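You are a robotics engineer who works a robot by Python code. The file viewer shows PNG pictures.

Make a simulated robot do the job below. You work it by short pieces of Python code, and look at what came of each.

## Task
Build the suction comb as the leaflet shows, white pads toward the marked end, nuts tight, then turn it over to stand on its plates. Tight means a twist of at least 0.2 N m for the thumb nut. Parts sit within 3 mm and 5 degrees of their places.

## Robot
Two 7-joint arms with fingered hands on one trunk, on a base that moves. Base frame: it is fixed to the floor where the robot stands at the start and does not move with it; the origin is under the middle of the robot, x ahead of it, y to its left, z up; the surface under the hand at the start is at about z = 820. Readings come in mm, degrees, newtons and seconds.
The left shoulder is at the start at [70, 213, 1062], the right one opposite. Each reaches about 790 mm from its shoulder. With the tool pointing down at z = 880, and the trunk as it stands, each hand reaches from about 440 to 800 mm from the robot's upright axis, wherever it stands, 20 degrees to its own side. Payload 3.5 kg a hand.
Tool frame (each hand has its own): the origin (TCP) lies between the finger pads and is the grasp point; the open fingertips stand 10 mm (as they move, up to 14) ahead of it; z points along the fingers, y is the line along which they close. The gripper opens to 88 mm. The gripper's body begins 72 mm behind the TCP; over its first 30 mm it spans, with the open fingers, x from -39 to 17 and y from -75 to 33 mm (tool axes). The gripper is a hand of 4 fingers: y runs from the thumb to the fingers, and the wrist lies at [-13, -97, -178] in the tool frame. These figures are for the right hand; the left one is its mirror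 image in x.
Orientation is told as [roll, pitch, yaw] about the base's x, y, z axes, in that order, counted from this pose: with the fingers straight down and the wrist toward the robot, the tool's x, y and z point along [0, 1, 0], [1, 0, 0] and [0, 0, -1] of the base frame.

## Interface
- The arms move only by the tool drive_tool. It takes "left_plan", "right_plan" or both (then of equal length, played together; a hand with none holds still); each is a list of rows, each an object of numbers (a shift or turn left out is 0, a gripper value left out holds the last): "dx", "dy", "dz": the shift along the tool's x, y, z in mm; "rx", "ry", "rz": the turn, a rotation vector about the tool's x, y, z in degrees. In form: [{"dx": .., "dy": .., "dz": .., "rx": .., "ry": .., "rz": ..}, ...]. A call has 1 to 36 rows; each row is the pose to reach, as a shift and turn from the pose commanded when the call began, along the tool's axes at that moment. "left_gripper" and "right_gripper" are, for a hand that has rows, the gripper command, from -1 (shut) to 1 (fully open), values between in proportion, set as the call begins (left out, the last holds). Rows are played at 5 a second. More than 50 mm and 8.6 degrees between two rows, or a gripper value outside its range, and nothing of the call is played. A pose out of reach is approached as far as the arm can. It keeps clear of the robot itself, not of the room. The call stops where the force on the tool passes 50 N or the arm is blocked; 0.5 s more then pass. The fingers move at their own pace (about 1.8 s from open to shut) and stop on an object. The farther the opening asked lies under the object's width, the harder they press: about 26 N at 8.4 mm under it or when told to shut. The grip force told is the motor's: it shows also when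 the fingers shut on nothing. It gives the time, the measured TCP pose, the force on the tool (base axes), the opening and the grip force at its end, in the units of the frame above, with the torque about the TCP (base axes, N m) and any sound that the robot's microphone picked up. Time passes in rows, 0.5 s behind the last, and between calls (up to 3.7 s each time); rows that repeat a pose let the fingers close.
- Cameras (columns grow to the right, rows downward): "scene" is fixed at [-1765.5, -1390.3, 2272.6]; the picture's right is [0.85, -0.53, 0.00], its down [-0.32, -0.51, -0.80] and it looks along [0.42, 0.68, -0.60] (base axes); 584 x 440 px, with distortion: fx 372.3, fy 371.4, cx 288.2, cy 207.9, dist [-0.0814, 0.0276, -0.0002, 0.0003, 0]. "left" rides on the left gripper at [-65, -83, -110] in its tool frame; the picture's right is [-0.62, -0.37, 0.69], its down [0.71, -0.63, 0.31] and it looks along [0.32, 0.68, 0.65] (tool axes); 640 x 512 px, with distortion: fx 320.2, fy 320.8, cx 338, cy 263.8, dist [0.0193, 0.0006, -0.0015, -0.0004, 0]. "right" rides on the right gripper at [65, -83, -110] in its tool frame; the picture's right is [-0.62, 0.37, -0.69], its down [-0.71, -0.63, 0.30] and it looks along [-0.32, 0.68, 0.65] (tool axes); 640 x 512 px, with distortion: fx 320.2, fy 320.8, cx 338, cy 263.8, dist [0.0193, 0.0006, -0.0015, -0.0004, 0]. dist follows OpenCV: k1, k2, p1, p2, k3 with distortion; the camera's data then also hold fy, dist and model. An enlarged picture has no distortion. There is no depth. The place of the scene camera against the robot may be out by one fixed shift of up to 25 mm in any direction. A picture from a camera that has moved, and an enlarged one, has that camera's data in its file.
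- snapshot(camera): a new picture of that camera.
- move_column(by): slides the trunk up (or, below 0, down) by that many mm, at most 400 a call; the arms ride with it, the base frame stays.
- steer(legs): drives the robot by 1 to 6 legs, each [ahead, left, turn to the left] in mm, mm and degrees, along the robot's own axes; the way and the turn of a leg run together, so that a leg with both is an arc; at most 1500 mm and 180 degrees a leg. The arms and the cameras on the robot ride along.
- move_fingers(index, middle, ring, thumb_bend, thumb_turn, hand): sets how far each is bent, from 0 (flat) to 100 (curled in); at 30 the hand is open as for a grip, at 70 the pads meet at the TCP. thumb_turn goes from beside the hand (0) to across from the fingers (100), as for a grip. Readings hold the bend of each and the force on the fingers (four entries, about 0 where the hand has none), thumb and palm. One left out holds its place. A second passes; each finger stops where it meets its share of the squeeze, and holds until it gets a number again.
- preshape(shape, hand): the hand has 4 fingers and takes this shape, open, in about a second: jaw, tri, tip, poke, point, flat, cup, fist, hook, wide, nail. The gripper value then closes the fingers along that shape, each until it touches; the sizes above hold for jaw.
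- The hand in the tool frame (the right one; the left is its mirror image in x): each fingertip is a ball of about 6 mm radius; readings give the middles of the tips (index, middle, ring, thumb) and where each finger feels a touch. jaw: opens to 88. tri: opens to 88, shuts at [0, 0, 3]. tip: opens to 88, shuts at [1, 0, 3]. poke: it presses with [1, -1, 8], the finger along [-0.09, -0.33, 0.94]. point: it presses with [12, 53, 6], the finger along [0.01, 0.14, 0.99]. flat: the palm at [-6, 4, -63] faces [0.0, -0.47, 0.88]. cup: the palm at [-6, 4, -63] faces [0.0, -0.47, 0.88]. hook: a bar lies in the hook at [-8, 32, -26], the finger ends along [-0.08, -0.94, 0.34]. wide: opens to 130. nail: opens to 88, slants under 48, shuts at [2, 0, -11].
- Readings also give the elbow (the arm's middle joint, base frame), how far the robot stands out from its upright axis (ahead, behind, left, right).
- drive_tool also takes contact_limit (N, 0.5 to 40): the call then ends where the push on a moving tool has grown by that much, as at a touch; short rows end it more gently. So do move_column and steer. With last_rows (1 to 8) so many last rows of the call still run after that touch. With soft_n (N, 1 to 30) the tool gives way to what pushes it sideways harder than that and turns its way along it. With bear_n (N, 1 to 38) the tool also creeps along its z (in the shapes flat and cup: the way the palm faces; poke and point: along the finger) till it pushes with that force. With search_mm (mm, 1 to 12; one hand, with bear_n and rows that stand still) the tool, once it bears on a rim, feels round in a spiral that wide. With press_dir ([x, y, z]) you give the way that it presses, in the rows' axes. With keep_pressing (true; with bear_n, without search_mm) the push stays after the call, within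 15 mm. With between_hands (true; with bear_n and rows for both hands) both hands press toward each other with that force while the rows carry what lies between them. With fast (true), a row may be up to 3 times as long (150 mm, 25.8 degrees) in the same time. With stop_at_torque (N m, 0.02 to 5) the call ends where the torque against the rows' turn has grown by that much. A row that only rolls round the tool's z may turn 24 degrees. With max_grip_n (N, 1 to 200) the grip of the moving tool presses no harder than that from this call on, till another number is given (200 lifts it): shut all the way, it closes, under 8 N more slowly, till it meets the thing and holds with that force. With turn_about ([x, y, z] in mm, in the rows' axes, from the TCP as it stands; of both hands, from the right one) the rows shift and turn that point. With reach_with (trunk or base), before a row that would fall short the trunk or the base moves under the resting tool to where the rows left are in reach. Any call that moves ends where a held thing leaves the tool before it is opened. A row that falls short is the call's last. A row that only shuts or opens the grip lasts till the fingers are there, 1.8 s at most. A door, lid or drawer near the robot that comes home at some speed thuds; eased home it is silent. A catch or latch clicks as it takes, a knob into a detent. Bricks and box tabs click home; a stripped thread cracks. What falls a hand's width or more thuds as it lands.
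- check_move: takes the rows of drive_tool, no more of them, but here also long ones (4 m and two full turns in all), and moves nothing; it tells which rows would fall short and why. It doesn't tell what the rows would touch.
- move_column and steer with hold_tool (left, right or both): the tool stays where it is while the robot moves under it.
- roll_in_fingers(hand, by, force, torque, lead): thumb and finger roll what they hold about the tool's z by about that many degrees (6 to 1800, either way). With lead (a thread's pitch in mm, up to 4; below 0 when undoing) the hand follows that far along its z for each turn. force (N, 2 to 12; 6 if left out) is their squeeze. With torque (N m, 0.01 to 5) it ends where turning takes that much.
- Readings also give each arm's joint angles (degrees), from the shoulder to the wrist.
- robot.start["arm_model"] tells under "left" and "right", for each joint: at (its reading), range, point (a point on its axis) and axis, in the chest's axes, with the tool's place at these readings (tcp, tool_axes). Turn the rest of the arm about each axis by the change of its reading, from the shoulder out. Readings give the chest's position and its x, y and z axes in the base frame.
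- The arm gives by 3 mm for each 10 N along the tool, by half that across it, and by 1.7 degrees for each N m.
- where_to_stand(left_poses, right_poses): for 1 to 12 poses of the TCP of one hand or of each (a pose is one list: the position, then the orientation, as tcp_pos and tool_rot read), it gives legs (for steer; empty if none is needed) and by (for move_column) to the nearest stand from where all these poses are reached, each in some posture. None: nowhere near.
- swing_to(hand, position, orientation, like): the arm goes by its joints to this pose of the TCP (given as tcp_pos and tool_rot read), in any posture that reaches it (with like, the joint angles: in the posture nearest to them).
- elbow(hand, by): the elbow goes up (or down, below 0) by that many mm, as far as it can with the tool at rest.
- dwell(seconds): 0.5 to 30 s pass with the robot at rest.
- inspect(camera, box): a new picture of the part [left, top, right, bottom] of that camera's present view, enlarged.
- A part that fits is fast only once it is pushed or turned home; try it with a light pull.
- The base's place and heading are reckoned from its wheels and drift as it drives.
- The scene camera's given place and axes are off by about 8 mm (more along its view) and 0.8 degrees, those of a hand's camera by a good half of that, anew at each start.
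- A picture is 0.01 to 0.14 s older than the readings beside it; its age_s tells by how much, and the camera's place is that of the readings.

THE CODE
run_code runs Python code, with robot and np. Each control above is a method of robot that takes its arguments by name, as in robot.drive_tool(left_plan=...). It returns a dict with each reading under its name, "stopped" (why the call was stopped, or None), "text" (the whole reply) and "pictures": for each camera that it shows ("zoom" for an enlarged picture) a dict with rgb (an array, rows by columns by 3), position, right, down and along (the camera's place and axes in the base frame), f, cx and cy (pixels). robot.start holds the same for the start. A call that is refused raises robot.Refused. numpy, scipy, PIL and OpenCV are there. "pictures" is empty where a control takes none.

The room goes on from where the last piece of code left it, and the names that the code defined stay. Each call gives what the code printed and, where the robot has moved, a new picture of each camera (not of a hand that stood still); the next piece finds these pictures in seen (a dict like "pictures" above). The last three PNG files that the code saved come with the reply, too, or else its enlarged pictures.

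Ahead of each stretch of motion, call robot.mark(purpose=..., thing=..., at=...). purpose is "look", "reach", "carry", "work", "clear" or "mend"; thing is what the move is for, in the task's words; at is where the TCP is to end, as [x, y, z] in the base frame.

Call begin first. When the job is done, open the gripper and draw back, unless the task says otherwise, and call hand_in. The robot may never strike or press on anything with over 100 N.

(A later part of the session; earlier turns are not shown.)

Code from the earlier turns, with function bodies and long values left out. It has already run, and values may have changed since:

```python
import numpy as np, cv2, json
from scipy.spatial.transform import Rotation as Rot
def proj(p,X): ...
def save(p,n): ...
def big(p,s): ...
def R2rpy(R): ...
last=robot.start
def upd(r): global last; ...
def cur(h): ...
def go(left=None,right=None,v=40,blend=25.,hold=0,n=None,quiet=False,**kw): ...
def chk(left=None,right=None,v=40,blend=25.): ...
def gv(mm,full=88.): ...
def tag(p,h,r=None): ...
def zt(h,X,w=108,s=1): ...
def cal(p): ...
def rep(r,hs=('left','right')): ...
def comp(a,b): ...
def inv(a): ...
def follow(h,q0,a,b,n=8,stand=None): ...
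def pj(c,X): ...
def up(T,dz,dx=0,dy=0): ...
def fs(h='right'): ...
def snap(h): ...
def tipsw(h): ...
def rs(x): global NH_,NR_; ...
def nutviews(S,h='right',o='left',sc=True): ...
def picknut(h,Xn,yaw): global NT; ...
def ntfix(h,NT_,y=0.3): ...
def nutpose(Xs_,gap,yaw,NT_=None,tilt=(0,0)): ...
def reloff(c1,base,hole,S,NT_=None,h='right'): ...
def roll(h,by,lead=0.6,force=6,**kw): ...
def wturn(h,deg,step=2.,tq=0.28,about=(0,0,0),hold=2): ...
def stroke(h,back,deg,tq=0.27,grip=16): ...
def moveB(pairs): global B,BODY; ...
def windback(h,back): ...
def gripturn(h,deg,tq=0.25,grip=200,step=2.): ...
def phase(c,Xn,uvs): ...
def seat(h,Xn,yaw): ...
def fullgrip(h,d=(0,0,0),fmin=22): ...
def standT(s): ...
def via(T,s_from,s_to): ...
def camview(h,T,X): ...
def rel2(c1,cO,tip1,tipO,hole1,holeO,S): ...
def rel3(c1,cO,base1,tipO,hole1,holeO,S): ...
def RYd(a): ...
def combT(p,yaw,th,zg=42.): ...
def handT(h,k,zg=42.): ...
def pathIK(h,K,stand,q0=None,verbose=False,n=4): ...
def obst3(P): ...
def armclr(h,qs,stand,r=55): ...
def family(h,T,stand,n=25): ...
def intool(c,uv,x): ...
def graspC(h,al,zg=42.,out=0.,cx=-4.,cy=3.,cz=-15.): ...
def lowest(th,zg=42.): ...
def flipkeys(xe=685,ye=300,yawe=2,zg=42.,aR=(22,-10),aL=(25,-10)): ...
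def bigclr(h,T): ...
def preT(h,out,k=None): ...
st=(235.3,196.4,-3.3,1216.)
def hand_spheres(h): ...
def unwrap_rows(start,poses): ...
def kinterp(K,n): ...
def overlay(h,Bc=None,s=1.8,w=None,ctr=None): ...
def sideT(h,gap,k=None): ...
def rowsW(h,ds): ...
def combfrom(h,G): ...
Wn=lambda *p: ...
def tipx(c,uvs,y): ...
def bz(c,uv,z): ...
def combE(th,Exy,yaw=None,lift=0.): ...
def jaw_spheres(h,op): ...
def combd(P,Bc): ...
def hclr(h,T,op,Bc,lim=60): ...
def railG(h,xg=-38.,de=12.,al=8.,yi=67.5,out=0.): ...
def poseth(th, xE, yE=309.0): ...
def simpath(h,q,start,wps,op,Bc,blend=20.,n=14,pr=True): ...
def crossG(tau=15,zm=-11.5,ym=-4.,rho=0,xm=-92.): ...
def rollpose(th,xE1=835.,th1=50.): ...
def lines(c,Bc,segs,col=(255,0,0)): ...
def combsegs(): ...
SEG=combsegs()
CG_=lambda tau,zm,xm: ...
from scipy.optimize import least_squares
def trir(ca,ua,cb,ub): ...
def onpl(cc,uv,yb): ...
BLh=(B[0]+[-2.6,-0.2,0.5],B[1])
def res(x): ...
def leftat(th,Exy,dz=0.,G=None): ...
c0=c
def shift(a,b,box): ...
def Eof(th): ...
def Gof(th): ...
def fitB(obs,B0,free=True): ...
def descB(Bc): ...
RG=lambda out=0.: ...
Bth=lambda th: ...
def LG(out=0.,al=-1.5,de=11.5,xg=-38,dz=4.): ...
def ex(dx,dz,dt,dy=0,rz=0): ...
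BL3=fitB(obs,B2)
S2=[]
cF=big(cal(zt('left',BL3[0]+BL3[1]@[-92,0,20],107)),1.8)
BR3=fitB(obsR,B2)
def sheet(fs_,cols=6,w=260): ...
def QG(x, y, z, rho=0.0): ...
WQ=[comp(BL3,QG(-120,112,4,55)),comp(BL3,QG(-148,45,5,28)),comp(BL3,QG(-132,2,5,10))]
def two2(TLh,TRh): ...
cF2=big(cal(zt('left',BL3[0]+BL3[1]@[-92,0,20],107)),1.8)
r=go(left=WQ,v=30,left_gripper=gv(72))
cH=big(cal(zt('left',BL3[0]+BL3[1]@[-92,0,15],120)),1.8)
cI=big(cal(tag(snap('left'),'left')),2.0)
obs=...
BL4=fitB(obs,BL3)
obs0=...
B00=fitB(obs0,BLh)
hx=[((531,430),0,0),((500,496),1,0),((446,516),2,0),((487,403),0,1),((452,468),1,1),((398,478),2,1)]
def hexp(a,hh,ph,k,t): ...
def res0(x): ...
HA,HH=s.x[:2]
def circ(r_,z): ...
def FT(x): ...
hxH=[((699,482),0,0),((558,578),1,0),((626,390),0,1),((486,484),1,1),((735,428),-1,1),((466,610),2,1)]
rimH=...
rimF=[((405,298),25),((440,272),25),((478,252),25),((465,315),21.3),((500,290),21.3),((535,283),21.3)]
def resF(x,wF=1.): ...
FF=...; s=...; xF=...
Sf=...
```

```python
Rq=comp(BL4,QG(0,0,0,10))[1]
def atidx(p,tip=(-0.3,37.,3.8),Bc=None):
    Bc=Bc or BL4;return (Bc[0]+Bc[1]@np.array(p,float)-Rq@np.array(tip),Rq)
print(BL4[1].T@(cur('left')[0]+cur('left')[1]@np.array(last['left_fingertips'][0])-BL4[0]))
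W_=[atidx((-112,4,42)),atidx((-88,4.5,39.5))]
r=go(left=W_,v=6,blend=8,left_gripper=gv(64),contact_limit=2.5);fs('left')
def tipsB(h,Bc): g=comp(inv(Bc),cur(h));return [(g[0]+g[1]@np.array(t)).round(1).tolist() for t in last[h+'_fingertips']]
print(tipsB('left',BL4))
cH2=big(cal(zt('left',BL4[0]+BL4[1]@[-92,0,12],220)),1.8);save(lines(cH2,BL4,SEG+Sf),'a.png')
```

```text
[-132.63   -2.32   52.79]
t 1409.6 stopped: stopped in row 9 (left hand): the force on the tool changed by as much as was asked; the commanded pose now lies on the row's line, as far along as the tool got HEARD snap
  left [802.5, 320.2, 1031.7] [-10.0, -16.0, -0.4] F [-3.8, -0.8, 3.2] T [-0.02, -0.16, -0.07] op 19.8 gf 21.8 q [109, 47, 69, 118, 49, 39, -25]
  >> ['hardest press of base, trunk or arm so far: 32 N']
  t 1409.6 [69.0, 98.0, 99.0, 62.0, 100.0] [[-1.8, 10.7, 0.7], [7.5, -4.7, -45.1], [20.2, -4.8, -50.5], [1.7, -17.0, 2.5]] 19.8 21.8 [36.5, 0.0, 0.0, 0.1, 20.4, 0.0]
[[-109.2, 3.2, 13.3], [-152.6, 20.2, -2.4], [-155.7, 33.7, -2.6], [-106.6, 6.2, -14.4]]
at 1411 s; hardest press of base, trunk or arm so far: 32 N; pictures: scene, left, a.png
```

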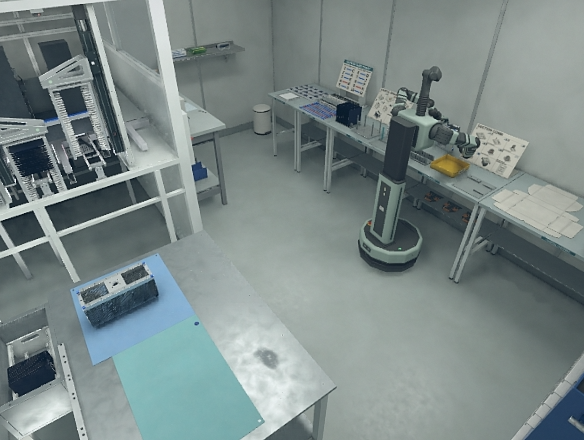

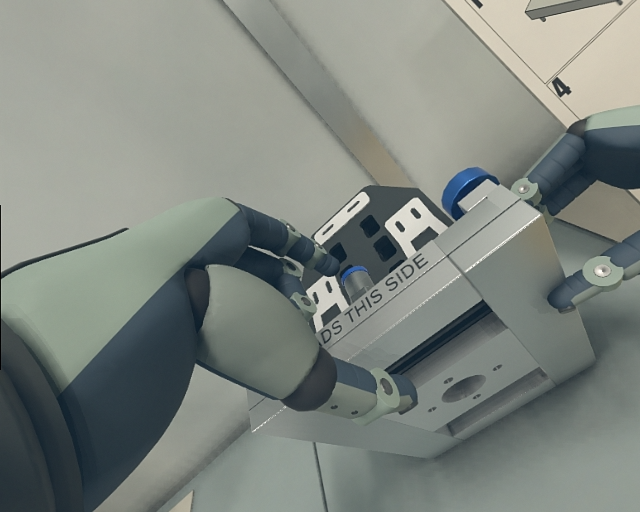

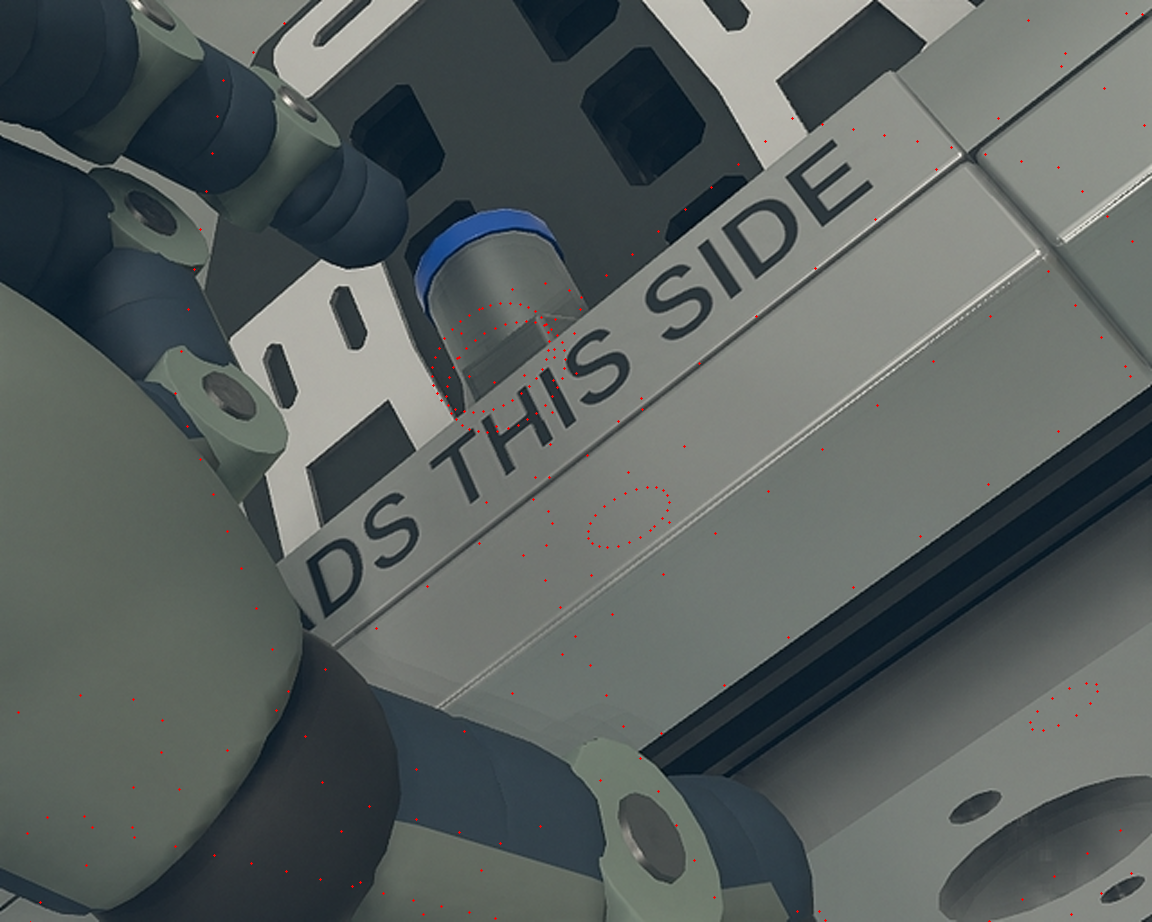

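```python
print(r['text'])
r_prev=r
r=upd(robot.dwell(seconds=0.5));rep(r);fs('left');fs('right');print(tipsB('left',BL4))
cH2=big(cal(zt('left',BL4[0]+BL4[1]@[-92,0,12],220)),1.8);save(lines(cH2,BL4,SEG+Sf),'a.png')
cA=big(cal(tag(snap('right'),'right')),2.0);save(lines(cA,BR3,SEG),'b.png')
```

```text
time_s: 1409.6
left_tcp_pos: [802.5, 320.2, 1031.7]
left_tool_rot: [-10.0, -16.0, -0.4]
left_wrist_force: [-3.8, -0.8, 3.2]
left_torque: [-0.02, -0.16, -0.07]
left_opening: 19.8
left_finger_force: 21.8
left_shape: tip
left_bend: [69.0, 98.0, 99.0, 62.0, 100.0]
left_finger forces: [36.5, 0.0, 0.0, 0.1, 20.4, 0.0]
left_fingertips: [[-1.8, 10.7, 0.7], [7.5, -4.7, -45.1], [20.2, -4.8, -50.5], [1.7, -17.0, 2.5]]
left_touch: [[-0.6, 10.2, 6.8], -, -, [1.5, -13.0, 3.5]]
left_joint angles: [108.9, 47.0, 69.1, 117.7, 48.9, 38.7, -24.6]
left_elbow: [539.7, 590.9, 1277.1]
right_tcp_pos: [825.0, 239.1, 966.5]
right_tool_rot: [80.8, -15.9, 1.4]
right_wrist_force: [9.7, -1.0, -0.6]
right_torque: [0.07, -0.05, -0.36]
right_opening: 10.7
right_finger_force: 25.7
right_shape: jaw
right_bend: [63.0, 65.0, 65.0, 55.0, 97.0]
right_finger forces: [0.0, 0.0, 0.0, 0.0, 27.3, 0.0]
right_fingertips: [[5.7, 10.9, 4.8], [-9.9, 10.0, 5.0], [-24.3, 9.5, 3.3], [5.4, -29.1, 2.9]]
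right_touch: [-, -, -, [4.4, -25.9, 2.0]]
right_joint angles: [74.5, 14.8, 46.8, 63.0, -51.4, 0.0, -13.1]
right_elbow: [564.8, -90.4, 1119.1]
left joints allow a turn about the tool's z of: [220.0, -210.0]
trunk travel left (down, up): [-779.0, 61.0]
robot x, y, heading: [233.3, 196.9, -3.3]
stands out: [634.0, 265.0, 481.0, 345.0]
chest position: [239.1, 197.5, 1216.2]
chest axes: [[0.9984, -0.0556, -0.0044], [0.0556, 0.9985, -0.0006], [0.0044, 0.0003, 1.0]]
heard: snap
hardest press of base, trunk or arm so far: 32 N
stopped in row 9 (left hand): the force on the tool changed by as much as was asked; the commanded pose now lies on the row's line, as far along as the tool got
t 1413.8 stopped: None 
  left [804.6, 321.0, 1029.9] [-9.9, -15.7, -0.5] F [-0.9, -0.4, -0.1] T [-0.05, -0.02, 0.0] op 64.5 gf 0.0 q [109, 47, 69, 117, 49, 38, -25]
  right [824.0, 239.8, 968.2] [80.9, -16.1, 1.6] F [3.6, -1.2, 0.0] T [0.06, -0.16, -0.29] op 10.7 gf 26.1 q [74, 15, 47, 63, -52, 0, -14]
  >> ['hardest press of base, trunk or arm so far: 32 N']
  t 1413.8 [41.0, 93.0, 95.0, 39.0, 100.0] [[-0.2, 38.7, 3.2], [6.9, -2.5, -40.2], [21.5, -6.3, -47.4], [0.0, -39.0, 3.9]] 64.5 0.0 [0.0, 0.1, 0.0, 0.0, 0.0, 0.0]
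  t 1413.8 [63.0, 66.0, 65.0, 55.0, 97.0] [[5.7, 10.9, 4.8], [-10.1, 10.1, 4.7], [-24.3, 9.5, 3.3], [5.4, -29.1, 2.9]] 10.7 26.1 [2.7, 0.1, 0.1, 0.0, 29.3, 0.0]
[[-104.1, 5.3, 42.8], [-145.6, 19.6, 1.5], [-150.2, 35.2, -2.3], [-103.3, 5.0, -34.9]]
at 1416 s; hardest press of base, trunk or arm so far: 32 N; pictures: scene, a.png, b.png
```

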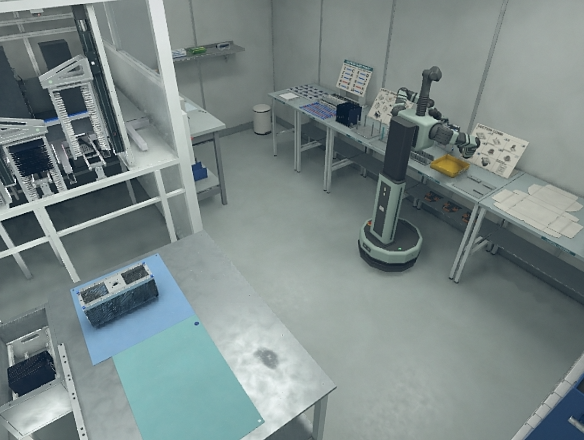

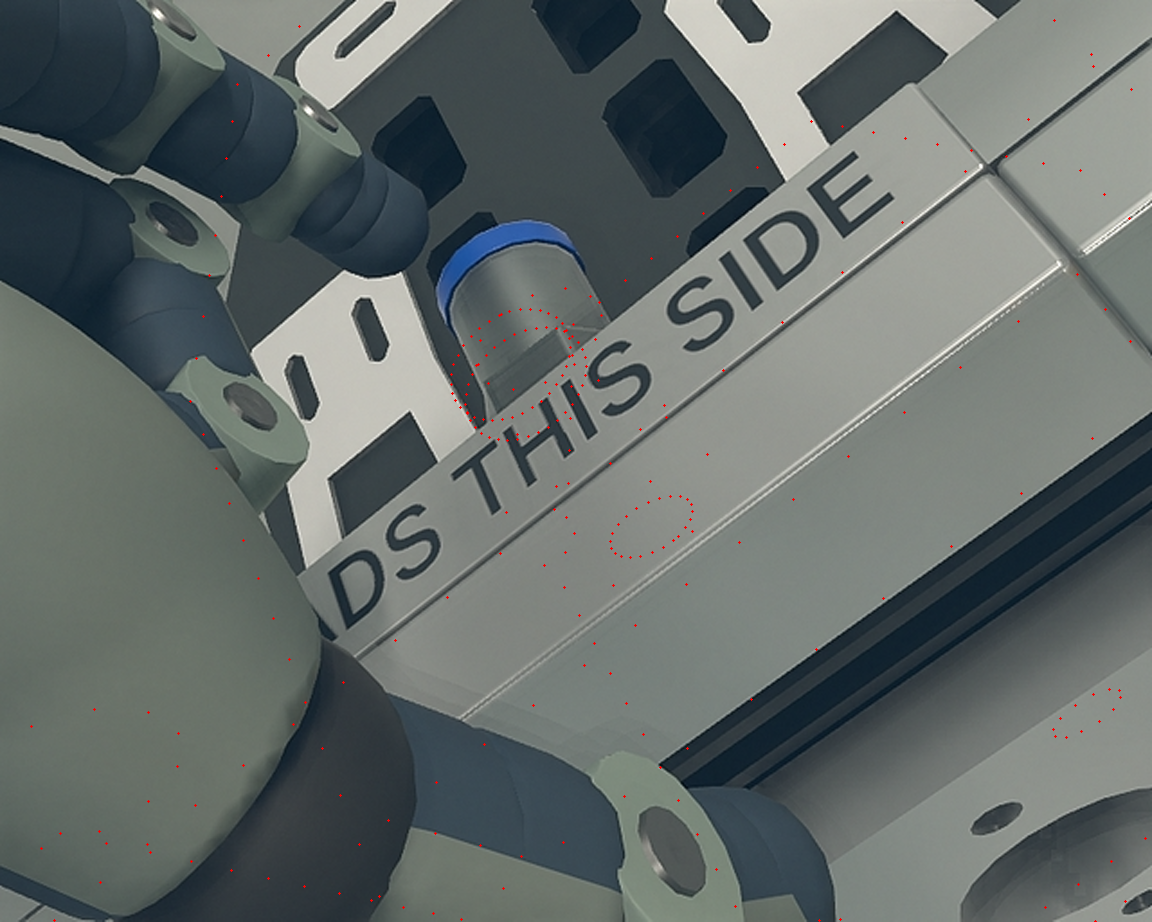

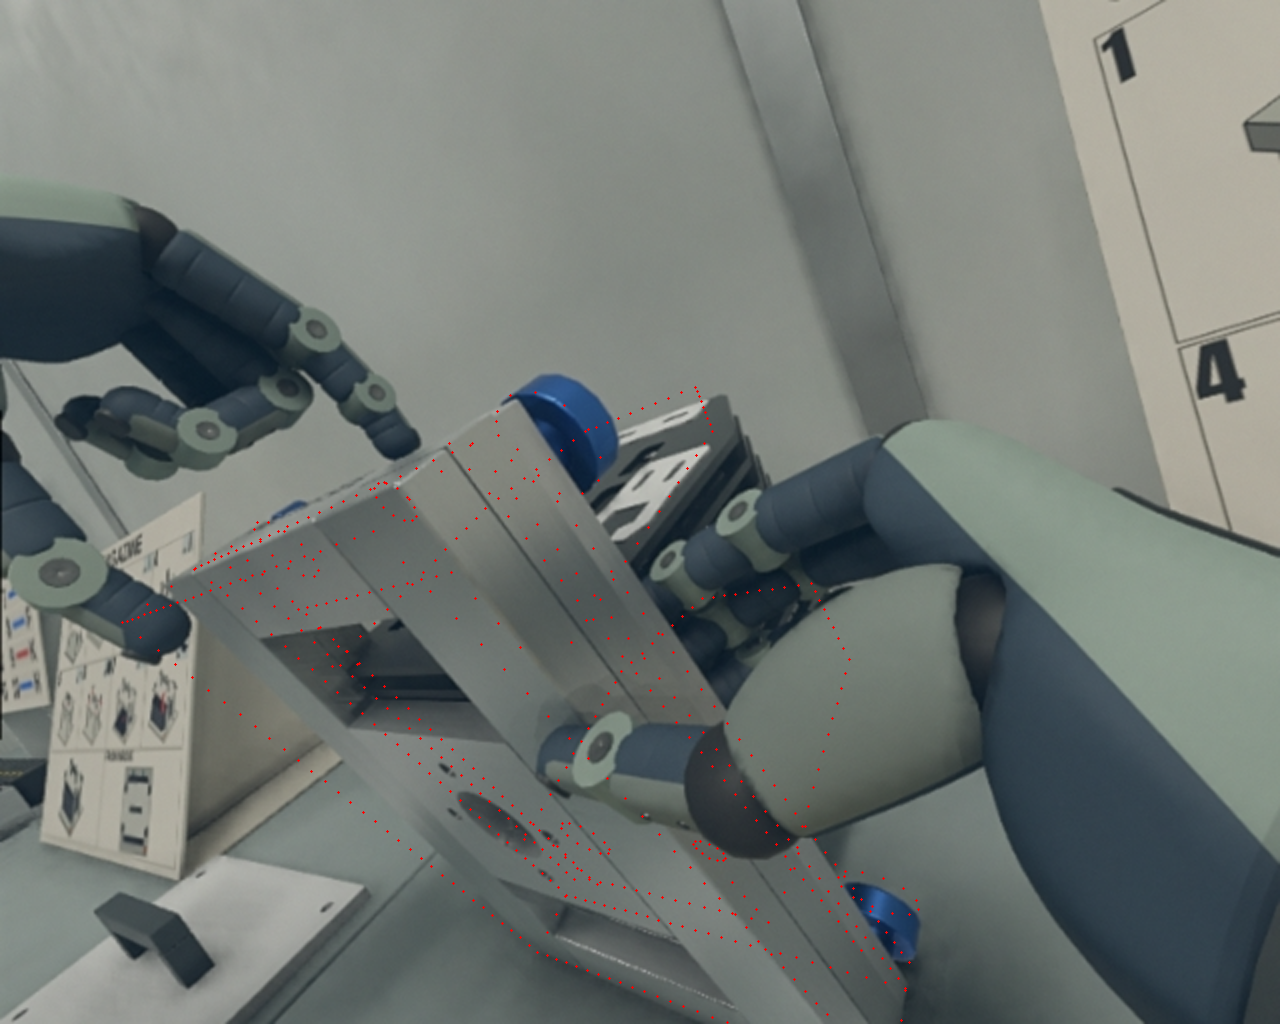

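```python
cI=big(cal(tag(snap('left'),'left')),2.0);save(cI,'a.png')
obsR=[(cA,(-104.3,-80,-24.4),(398,486)),(cA,(-104.3,80,-24.4),(172,581)),(cA,(-104.3,-43.5,-24.4),(316,519)),(cA,(-104.3,-80,7.3),(517,398)),(cA,(-54.3,-32.5,137),(723,395)),(cA,(-79.6,43.5,-24.4),(259,638)),(cA,(-79.6,-43.5,-24.4),(398,618)),(cA,(0,0,-24.4),(499,825))]
BR4=fitB(obsR,BR3);print(tipsB('right',BR4),tipsB('left',BR4))
cJ=big(cal(zt('left',BR4[0]+BR4[1]@[-92,0,12],120)),1.8);save(lines(cJ,BR4,SEG+S2),'b.png')
```

```text
res mrad [ 0.1 -0.7 -3.2  5.6 -3.3  5.1  5.9  0.3  1.2  1.7  5.4 -4.1 -5.5 -4.4
  0.  -3.1]
centre [835.2 315.7 928.2] theta 78.6 yaw -3.4 roll 0.1 edge [[827.2, 236.1, 821.1], [836.5, 395.9, 821.2]]
[[-46.5, -70.0, 11.2], [-30.8, -72.3, 11.9], [-17.0, -75.6, 12.8], [-43.1, -75.2, -28.3]] [[-105.6, 4.7, 28.6], [-144.0, 16.7, -16.3], [-148.4, 32.0, -21.2], [-99.0, 1.1, -48.7]]
at 1420 s; hardest press of base, trunk or arm so far: 32 N; pictures: a.png, b.png
```

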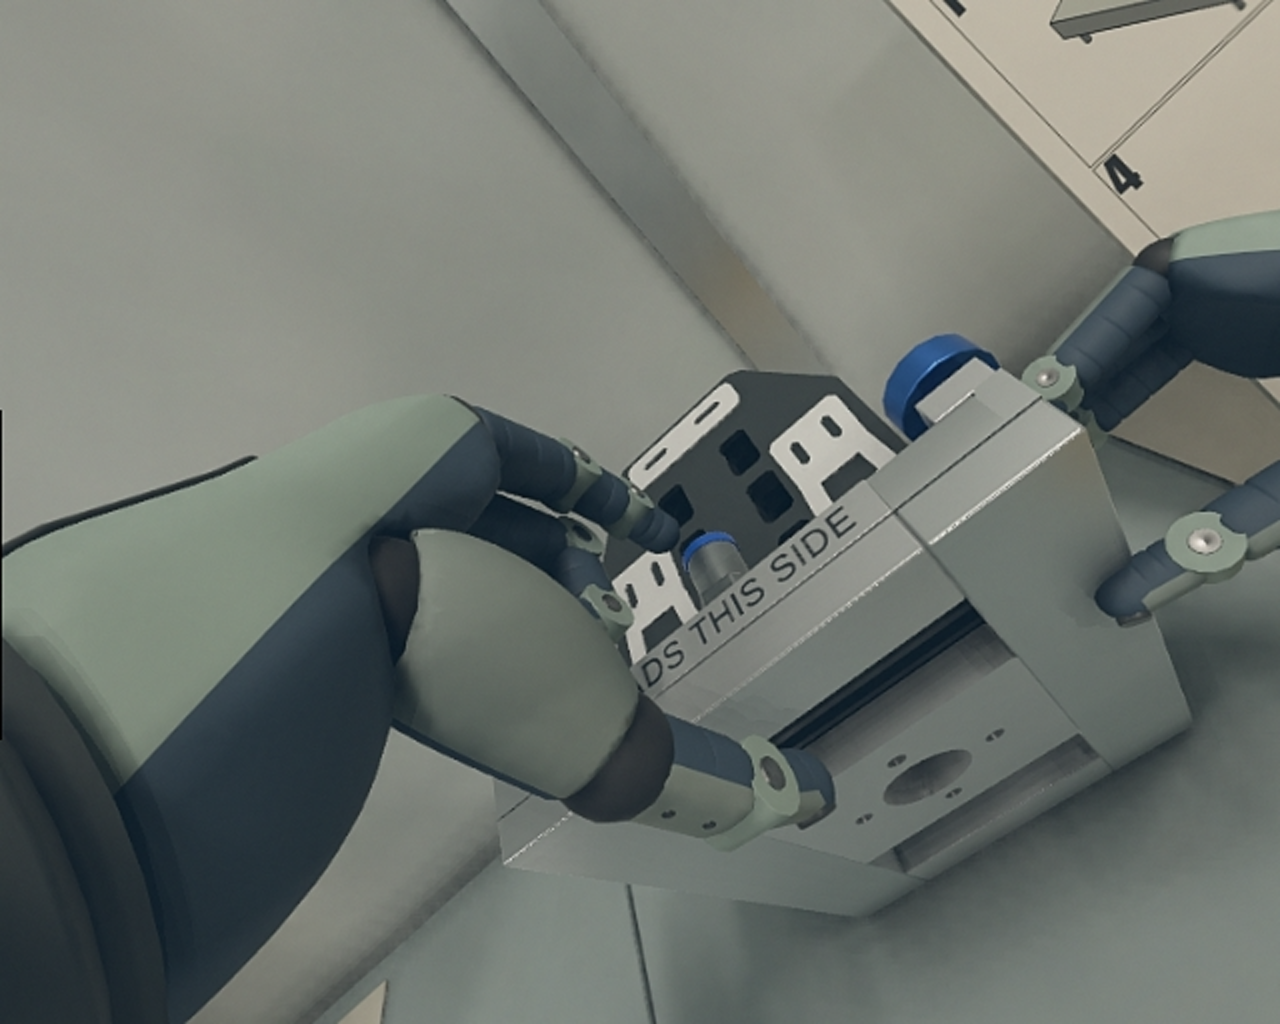

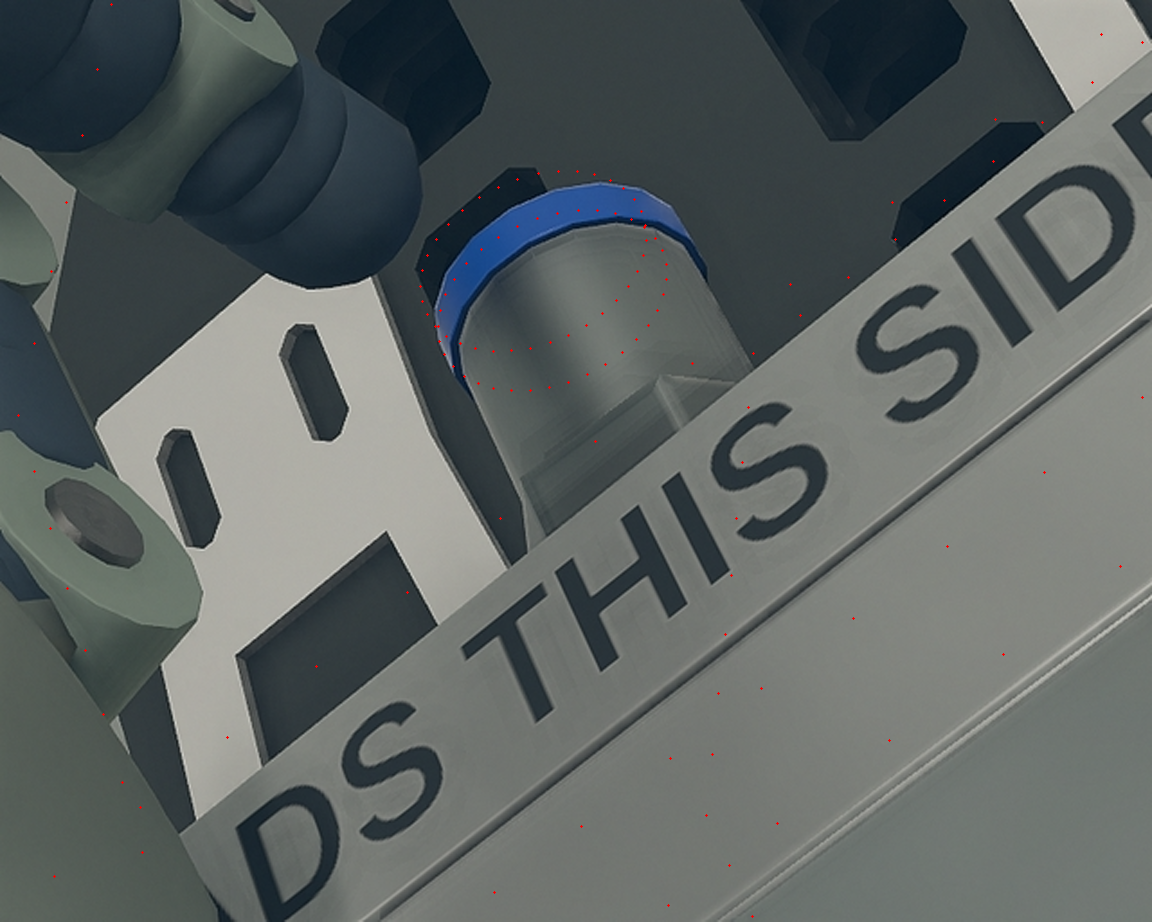

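```python
obs=[(cI,(-104.3,-80,-24.4),(1082,428)),(cI,(-104.3,80,-24.4),(503,865)),(cI,(-104.3,-43.5,-24.4),(932,543)),(cI,(-104.3,-43.5,0),(867,479)),(cI,(-104.3,-80,7.3),(976,356)),(cI,(-104.3,-64,7.3),(916,404)),(cI,(0,0,-24.4),(927,778)),(cI,(104.3,80,-24.4),(860,917)),(cI,(104.3,-80,-24.4),(1192,720)),(cI,(-54.3,-32.5,137),(735,371)),(cH2,(-104.3,-43.5,0),(914,84)),(cH2,(-104.3,-43.5,-24.4),(1072,273))]
BL5=fitB(obs,BR4)
rimJ=[((436,320),25),((441,270),25),((492,222),25),((548,192),25),((600,183),25),((640,188),25),((675,212),25),((453,345),21.3),((470,292),21.3),((520,248),21.3),((580,222),21.3),((620,218),21.3),((665,229),21.3),((705,268),21.3)]
hxJ=[((659,376),0,1),((521,477),1,1)]
def resJ(x):
    T=comp(BL5,FT(x));o=[]
    for uv,k,t in hxJ: o+=list(np.array(proj(cJ,T[0]+T[1]@hexp(HA,HH,x[5],k,t)))-uv)
    for uv,z in rimJ:
        U=pj(cJ,T[0]+circ(7,z)@T[1].T)[0];o.append(np.linalg.norm(U-uv,axis=1).min())
    return np.r_[o,x[0]*10,x[1]*10]
s=least_squares(resJ,[0.1,0.1,0.1,0.1,0.1,228],diff_step=1e-1,x_scale=[1,1,1,3,3,3]);print(s.x.round(1),resJ(s.x).round(0))
from scipy.optimize import minimize
s=minimize(lambda x:(resJ(x)**2).sum(),[0,0,0,0,0,228],method='Powell');print(s.x.round(1),resJ(s.x).round(0))
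print(resJ(np.array([0,0,0,0,0,s.x[5]])).round(0))
save(lines(cJ,BL5,SEG+S2),'a.png');print(tipsB('left',BL5))
```

```text
res mrad [ 11.1  -1.8   8.2  -3.8 -11.6  10.2  -7.1   1.4   5.3  -3.7   4.8  -1.6
  -0.2  -4.    2.7   1.8  -3.3   4.5  -8.2   5.9  -4.3  -0.4  -1.8  -4.5]
centre [836.6 315.2 925.2] theta 78.2 yaw -2.5 roll 0.5 edge [[830.6, 236.3, 817.5], [837.7, 396.2, 818.9]]
[ -0.7   0.8  -1.    1.6  -5.  211.4] [-1. -2.  0. -0. 11.  5.  7.  8.  7.  1. 13. 11. 10.  6.  5.  3.  2. 16.
 -7.  8.]
[ -0.7   0.8  -1.    1.6  -5.1 211.5] [-1. -2.  0. -0. 11.  5.  7.  7.  7.  1. 13. 10. 10.  6.  5.  4.  2. 16.
 -7.  8.]
[  9. -21.  13. -18.  32.  28.   9.   3.   3.   3.   3.  32.  27.  16.
   9.   4.   3.   3.   0.   0.]
[[-108.5, 6.0, 28.7], [-147.2, 18.9, -15.7], [-151.4, 34.3, -20.4], [-102.5, 3.2, -48.8]]
at 1420 s; hardest press of base, trunk or arm so far: 32 N; pictures: a.png
```

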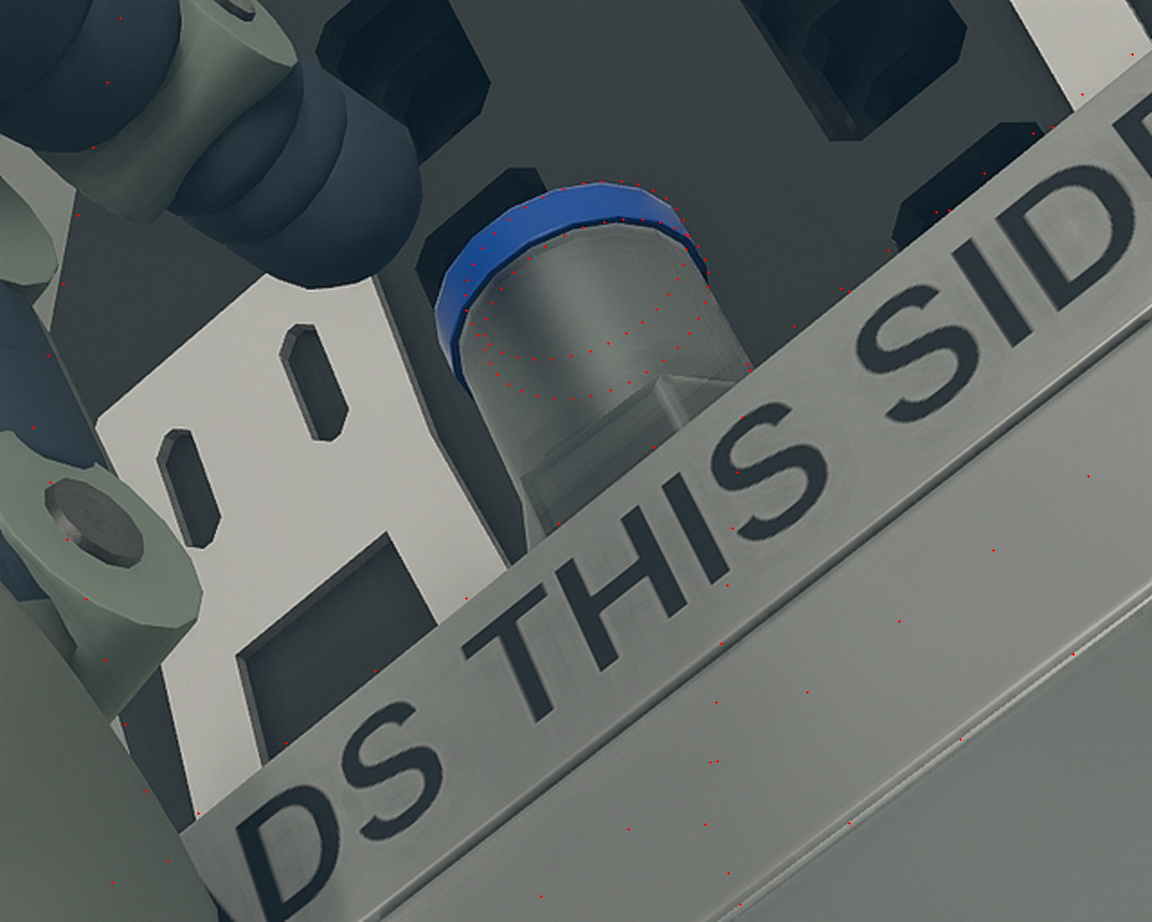

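```python
BL6=(0.5*(BL5[0]+BR4[0])+[0,-2.5,0.5],combE(78.5,(0,0),yaw=-3.0)[1]);descB(BL6)
g=comp(inv(BL6),cur('left'));print(g[0])
Ls=up(comp(BL6,LG(42)),4)
W_=[(cur('left')[0]+BL6[1]@[-28,3,0],cur('left')[1]),comp(BL6,QG(-148,55,-2,32)),comp(BL6,QG(-116,116,0,58)),Ls]
qL=np.array(last['left_joint angles'])
q=simpath('left',qL,cur('left'),W_,66,BL6,n=6,blend=22)
print(hclr('left',Ls,88,BL6))
chk(left=W_,v=32,blend=22)
```

```text
centre [835.9 313.  927.2] theta 78.5 yaw -3.0 roll 0.0 edge [[828.6, 233.2, 820.1], [837.0, 393.0, 820.1]]
[-106.94    6.4   -10.6 ]
   [ 802.  338. 1062.] [-17. -14.  -1.] [113  55  68 116  42  27 -31] 28 0.0 {}
   [ 806.  363. 1070.] [-29. -12.  -3.] [110  65  68 112  31  12 -39] 30 0.0 {}
   [ 811.  391. 1061.] [-41. -12.  -3.] [105  70  67 105  18  -4 -42] 36 0.0 {}
   [ 817.  419. 1046.] [-53. -12.  -3.] [ 97  72  64  94   2 -19 -39] 44 0.0 {}
   [ 822.  429. 1018.] [-66. -12.  -2.] [ 84  67  64  82 -20 -31 -29] 55 0.0 {}
   [826. 427. 982.] [-79. -12.  -1.] [ 64  57  73  63 -42 -40 -13] 42 0.0 {'posts': 42}
left len 400 {'rail': (23.8, 15, 0.58), 'bar': (31.0, 10, 0.49), 'cross': (18.7, 15, 0.0), 'stack': (42.3, 0, 1.0), 'nut': (22.5, 5, 0.55), 'fit': (3.3, 0, 0.0)}
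{'rail': (37.3, 15), 'bar': (42.4, 0), 'stack': (42.6, 0), 'nut': (37.4, 0)}
rows 16
every row is in reach
left fingertips at the last pose, as now bent (base frame): [[863.0, 423.0, 991.0], [824.0, 468.0, 984.0], [824.0, 477.0, 971.0], [788.0, 425.0, 975.0]]
at 1423 s; hardest press of base, trunk or arm so far: 32 N; pictures: scene
```

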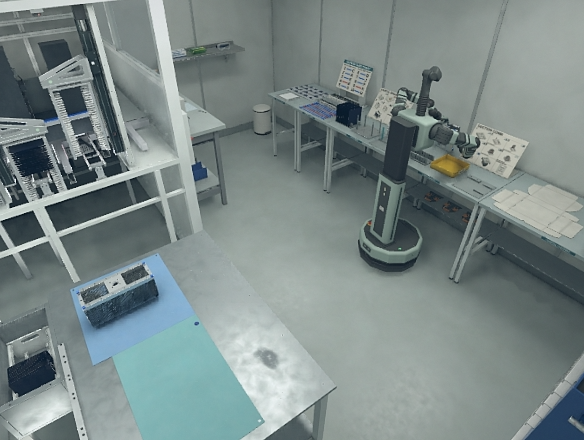

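```python
robot.mark(purpose='reach',thing='left rail of the suction comb',at=[float(x) for x in comp(BL6,LG(0))[0].round()])
r=go(left=W_,v=32,blend=22);fs('left')
r=upd(robot.preshape(shape='jaw',hand='left'));rep(r);fs('left');print(last['left_elbow'],armclr('left',[np.array(last['left_joint angles'])],st))
c=big(cal(tag(snap('left'),'left')),2.0);save(c,'a.png')
cF3=big(cal(zt('left',BL6[0]+BL6[1]@[-92,25,10],150)),1.8);save(cF3,'b.png')
```

```text
t 1427.7 stopped: None 
  left [826.2, 426.3, 983.8] [-78.5, -11.7, -1.9] F [-0.4, -0.1, 0.1] T [0.01, 0.0, 0.0] op 64.5 gf 0.0 q [62, 59, 79, 68, -35, -40, -19]
  >> ['hardest press of base, trunk or arm so far: 32 N']
  t 1427.7 [41.0, 93.0, 95.0, 39.0, 100.0] [[-0.2, 38.7, 3.2], [6.9, -2.5, -40.2], [21.5, -6.3, -47.4], [0.0, -39.0, 3.9]] 64.5 0.0 [0.1, 0.0, 0.0, 0.1, 0.0, 0.0]
t 1429.0 stopped: None 
  left [826.3, 426.4, 983.9] [-78.5, -11.7, -1.8] F [0.3, 0.7, -0.2] T [0.02, -0.02, 0.01] op 81.4 gf 0.0 q [62, 59, 79, 68, -35, -40, -19]
  right [824.1, 239.8, 968.3] [80.8, -16.1, 1.6] F [3.4, -0.2, 1.5] T [0.03, -0.12, -0.28] op 10.7 gf 26.3 q [74, 15, 47, 63, -52, 0, -13]
  >> ['hardest press of base, trunk or arm so far: 32 N']
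  t 1429.0 [30.0, 34.0, 34.0, 34.0, 98.0] [[-4.8, 49.7, 2.0], [9.9, 46.0, 2.8], [23.2, 44.8, 1.6], [-0.3, -50.0, 1.2]] 81.4 0.0 [0.0, 0.0, 0.1, 0.1, 0.0, 0.1]
[481.9, 636.0, 1130.5] {'posts': 46}
at 1432 s; hardest press of base, trunk or arm so far: 32 N; pictures: scene, left, a.png, b.png
```

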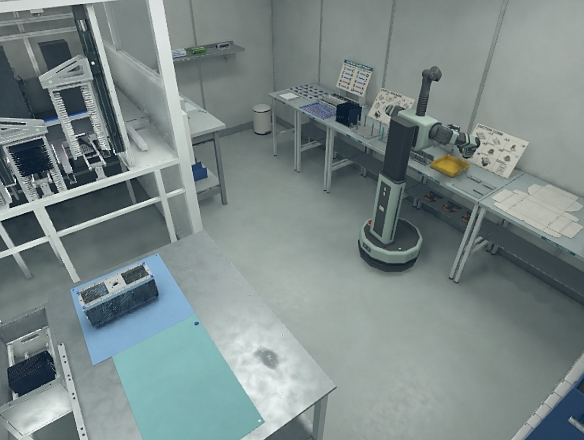

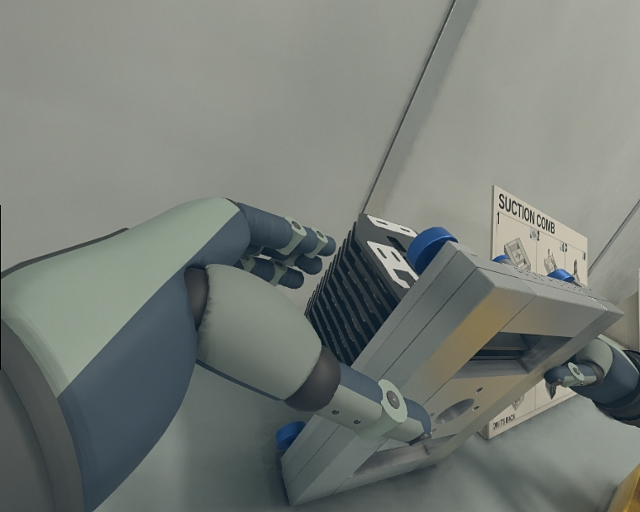

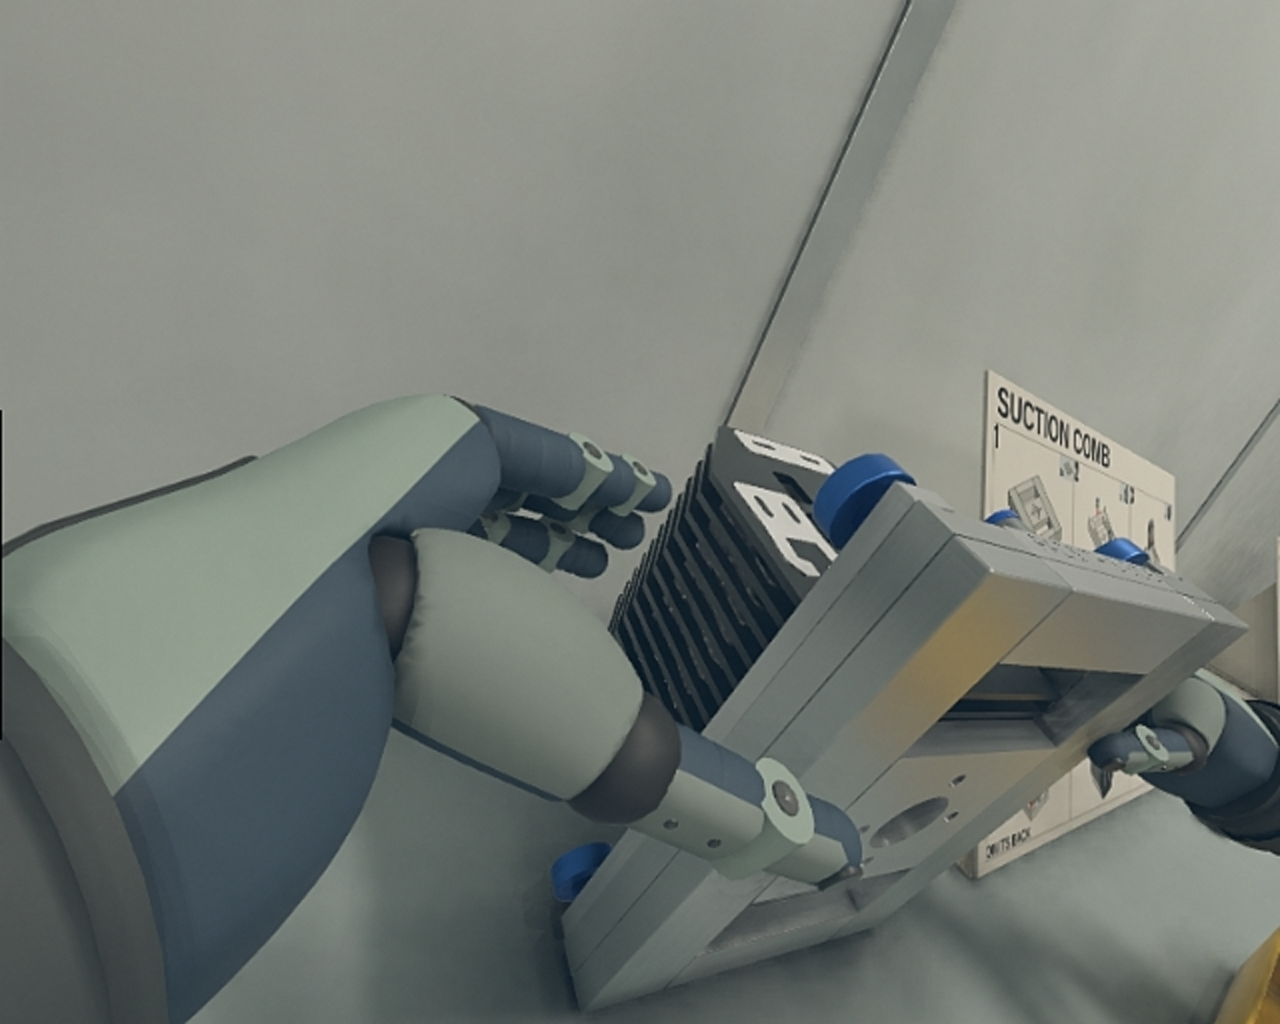

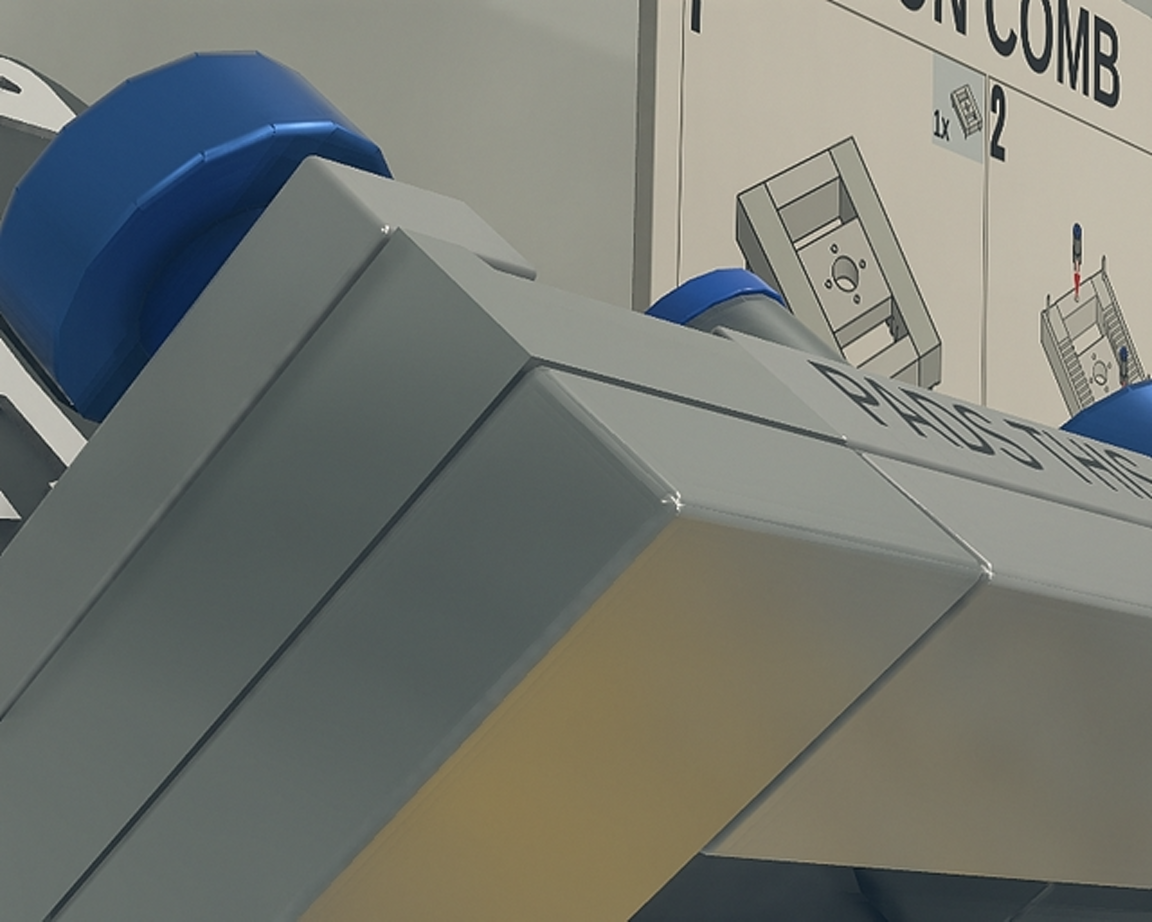

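```python
obs=[(cF3,(-104.3,80,7.3),(309,154)),(cF3,(-104.3,80,0),(387,230)),(cF3,(-104.3,80,-24.4),(674,504)),(cF3,(-104.3,43.5,-24.4),(987,573)),(cF3,(-104.3,43.5,0),(722,328)),(cF3,(-104.3,64,7.3),(461,199)),(cF3,(-79.6,43.5,-24.4),(700,852)),
 (c,(-104.3,-80,-24.4),(1247,628)),(c,(104.3,80,-24.4),(582,1013)),(c,(0,0,-24.4),(910,823)),(c,(104.3,-80,-24.4),(873,929)),(c,(-54.3,32.5,137),(724,426))]
BL7=fitB(obs,BL6)
save(lines(cF3,BL7,SEG+S2),'a.png')
for al,de,xg in((-3,10,-36),(-2,10,-36)):
    g=LG(0,al,de,xg,5.);T=comp(BL7,g);q,t_,m_,e_=follow('left',np.array(last['left_joint angles']),cur('left'),T,4,st)
    print(T[0].round(1),R2rpy(T[1]).round(1),armclr('left',[q],st),[(g[0]+g[1]@np.array(t)).round(1).tolist() for t in((-5,17,3.2),(9,17,3.5),(23,17,1),(0,-27,2.5))])
```

```text
res mrad [ 1.5  0.9 -0.6 -1.4 -1.6 -1.1  1.6  1.  -5.3 -0.4  1.3  2.8  4.8 -2.1
  0.2  2.7 -2.1  1.1 -2.1 -1.3  3.3 -2.9 -0.8  0.3]
centre [833.9 312.4 926.3] theta 78.6 yaw -2.7 roll 0.3 edge [[826.7, 233.3, 818.8], [834.4, 393.1, 819.7]]
[825.3 384.5 967.5] [-80.3 -11.9   0.2] {'posts': 25} [[-46.8, 68.7, 13.4], [-33.0, 70.9, 13.4], [-19.6, 75.8, 13.3], [-41.6, 68.0, -30.6]]
[825.4 384.9 967.6] [-80.1 -11.7  -0.8] {'posts': 27} [[-46.9, 68.8, 13.4], [-33.0, 71.0, 13.4], [-19.7, 75.9, 13.3], [-41.8, 68.9, -30.6]]
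at 1432 s; hardest press of base, trunk or arm so far: 32 N; pictures: a.png
```

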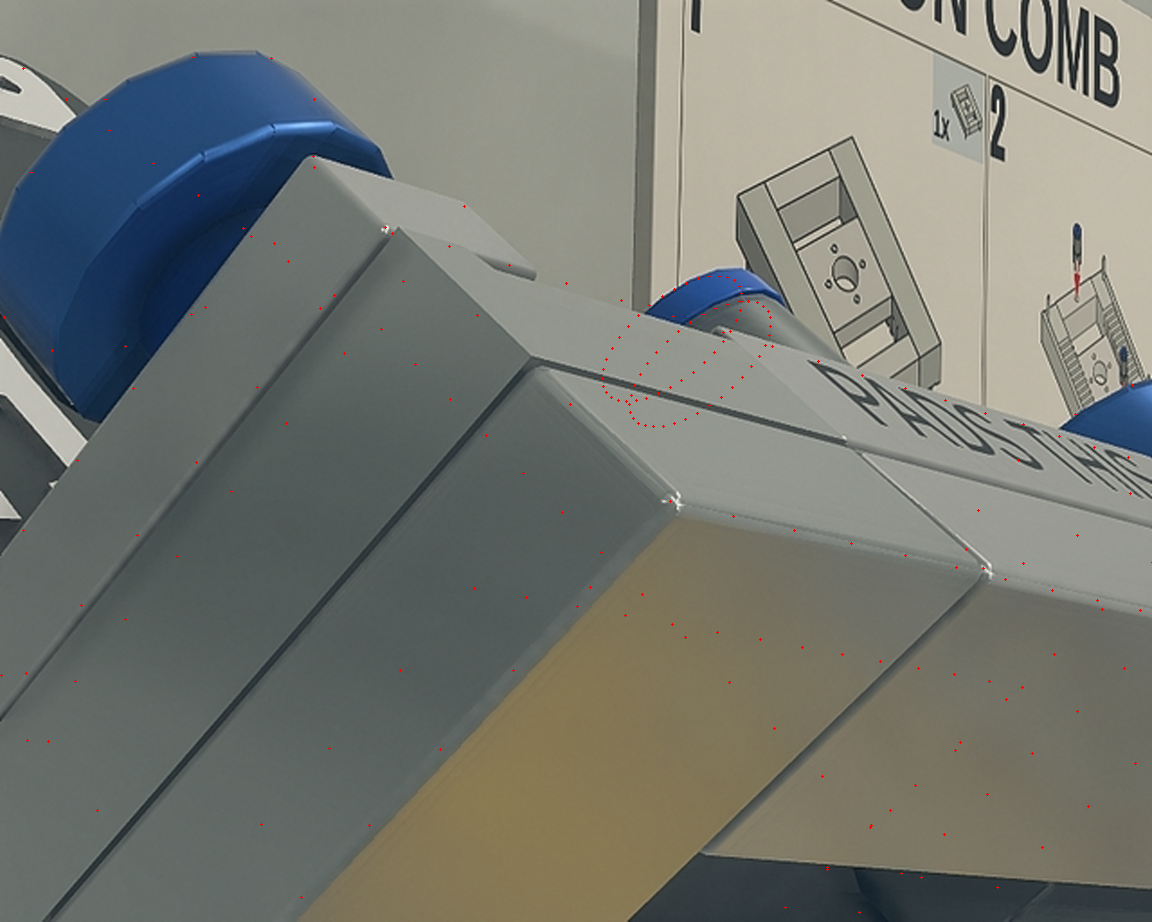

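```python
def LG2(out=0.):
    g=railG('left',-37,10.,-2.,69.3,out);return (g[0]+[0,0,3.5],g[1])
W_=[comp(BL7,LG2(18)),comp(BL7,LG2(0))]
r=go(left=W_,v=6,blend=10,left_gripper=gv(54),contact_limit=3);rep(r,['right']);fs('left');print(tipsB('left',BL7));print(last['left_elbow'],armclr('left',[np.array(last['left_joint angles'])],st))
c=big(cal(zt('left',cur('left')[0],320)),1.7);save(lines(c,BL7,SEG),'a.png')
```

```text
t 1436.3 stopped: None 
  left [824.0, 385.8, 968.8] [-80.1, -11.9, -0.9] F [0.3, 0.7, 0.0] T [0.01, 0.03, -0.01] op 53.7 gf 0.1 q [60, 56, 78, 71, -37, -34, -21]
  >> ['hardest press of base, trunk or arm so far: 32 N']
t 1436.3 stopped: None 
  right [824.2, 239.9, 968.3] [80.8, -16.1, 1.6] F [3.7, -1.9, 0.6] T [0.05, -0.1, -0.28] op 10.7 gf 26.1 q [74, 15, 47, 63, -52, 0, -13]
  >> ['hardest press of base, trunk or arm so far: 32 N']
  t 1436.3 [45.0, 45.0, 45.0, 46.0, 99.0] [[-4.9, 33.1, 3.8], [8.8, 33.5, 3.2], [23.2, 34.7, -0.4], [0.1, -33.7, 1.7]] 53.7 0.1 [0.6, 0.0, 0.0, 0.0, 0.0, 0.1]
[[-48.4, 69.6, 28.4], [-35.0, 72.6, 28.8], [-21.4, 78.7, 29.9], [-43.2, 70.4, -38.4]]
[491.3, 623.5, 1120.4] {'posts': 28}
at 1438 s; hardest press of base, trunk or arm so far: 32 N; pictures: scene, left, a.png
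```

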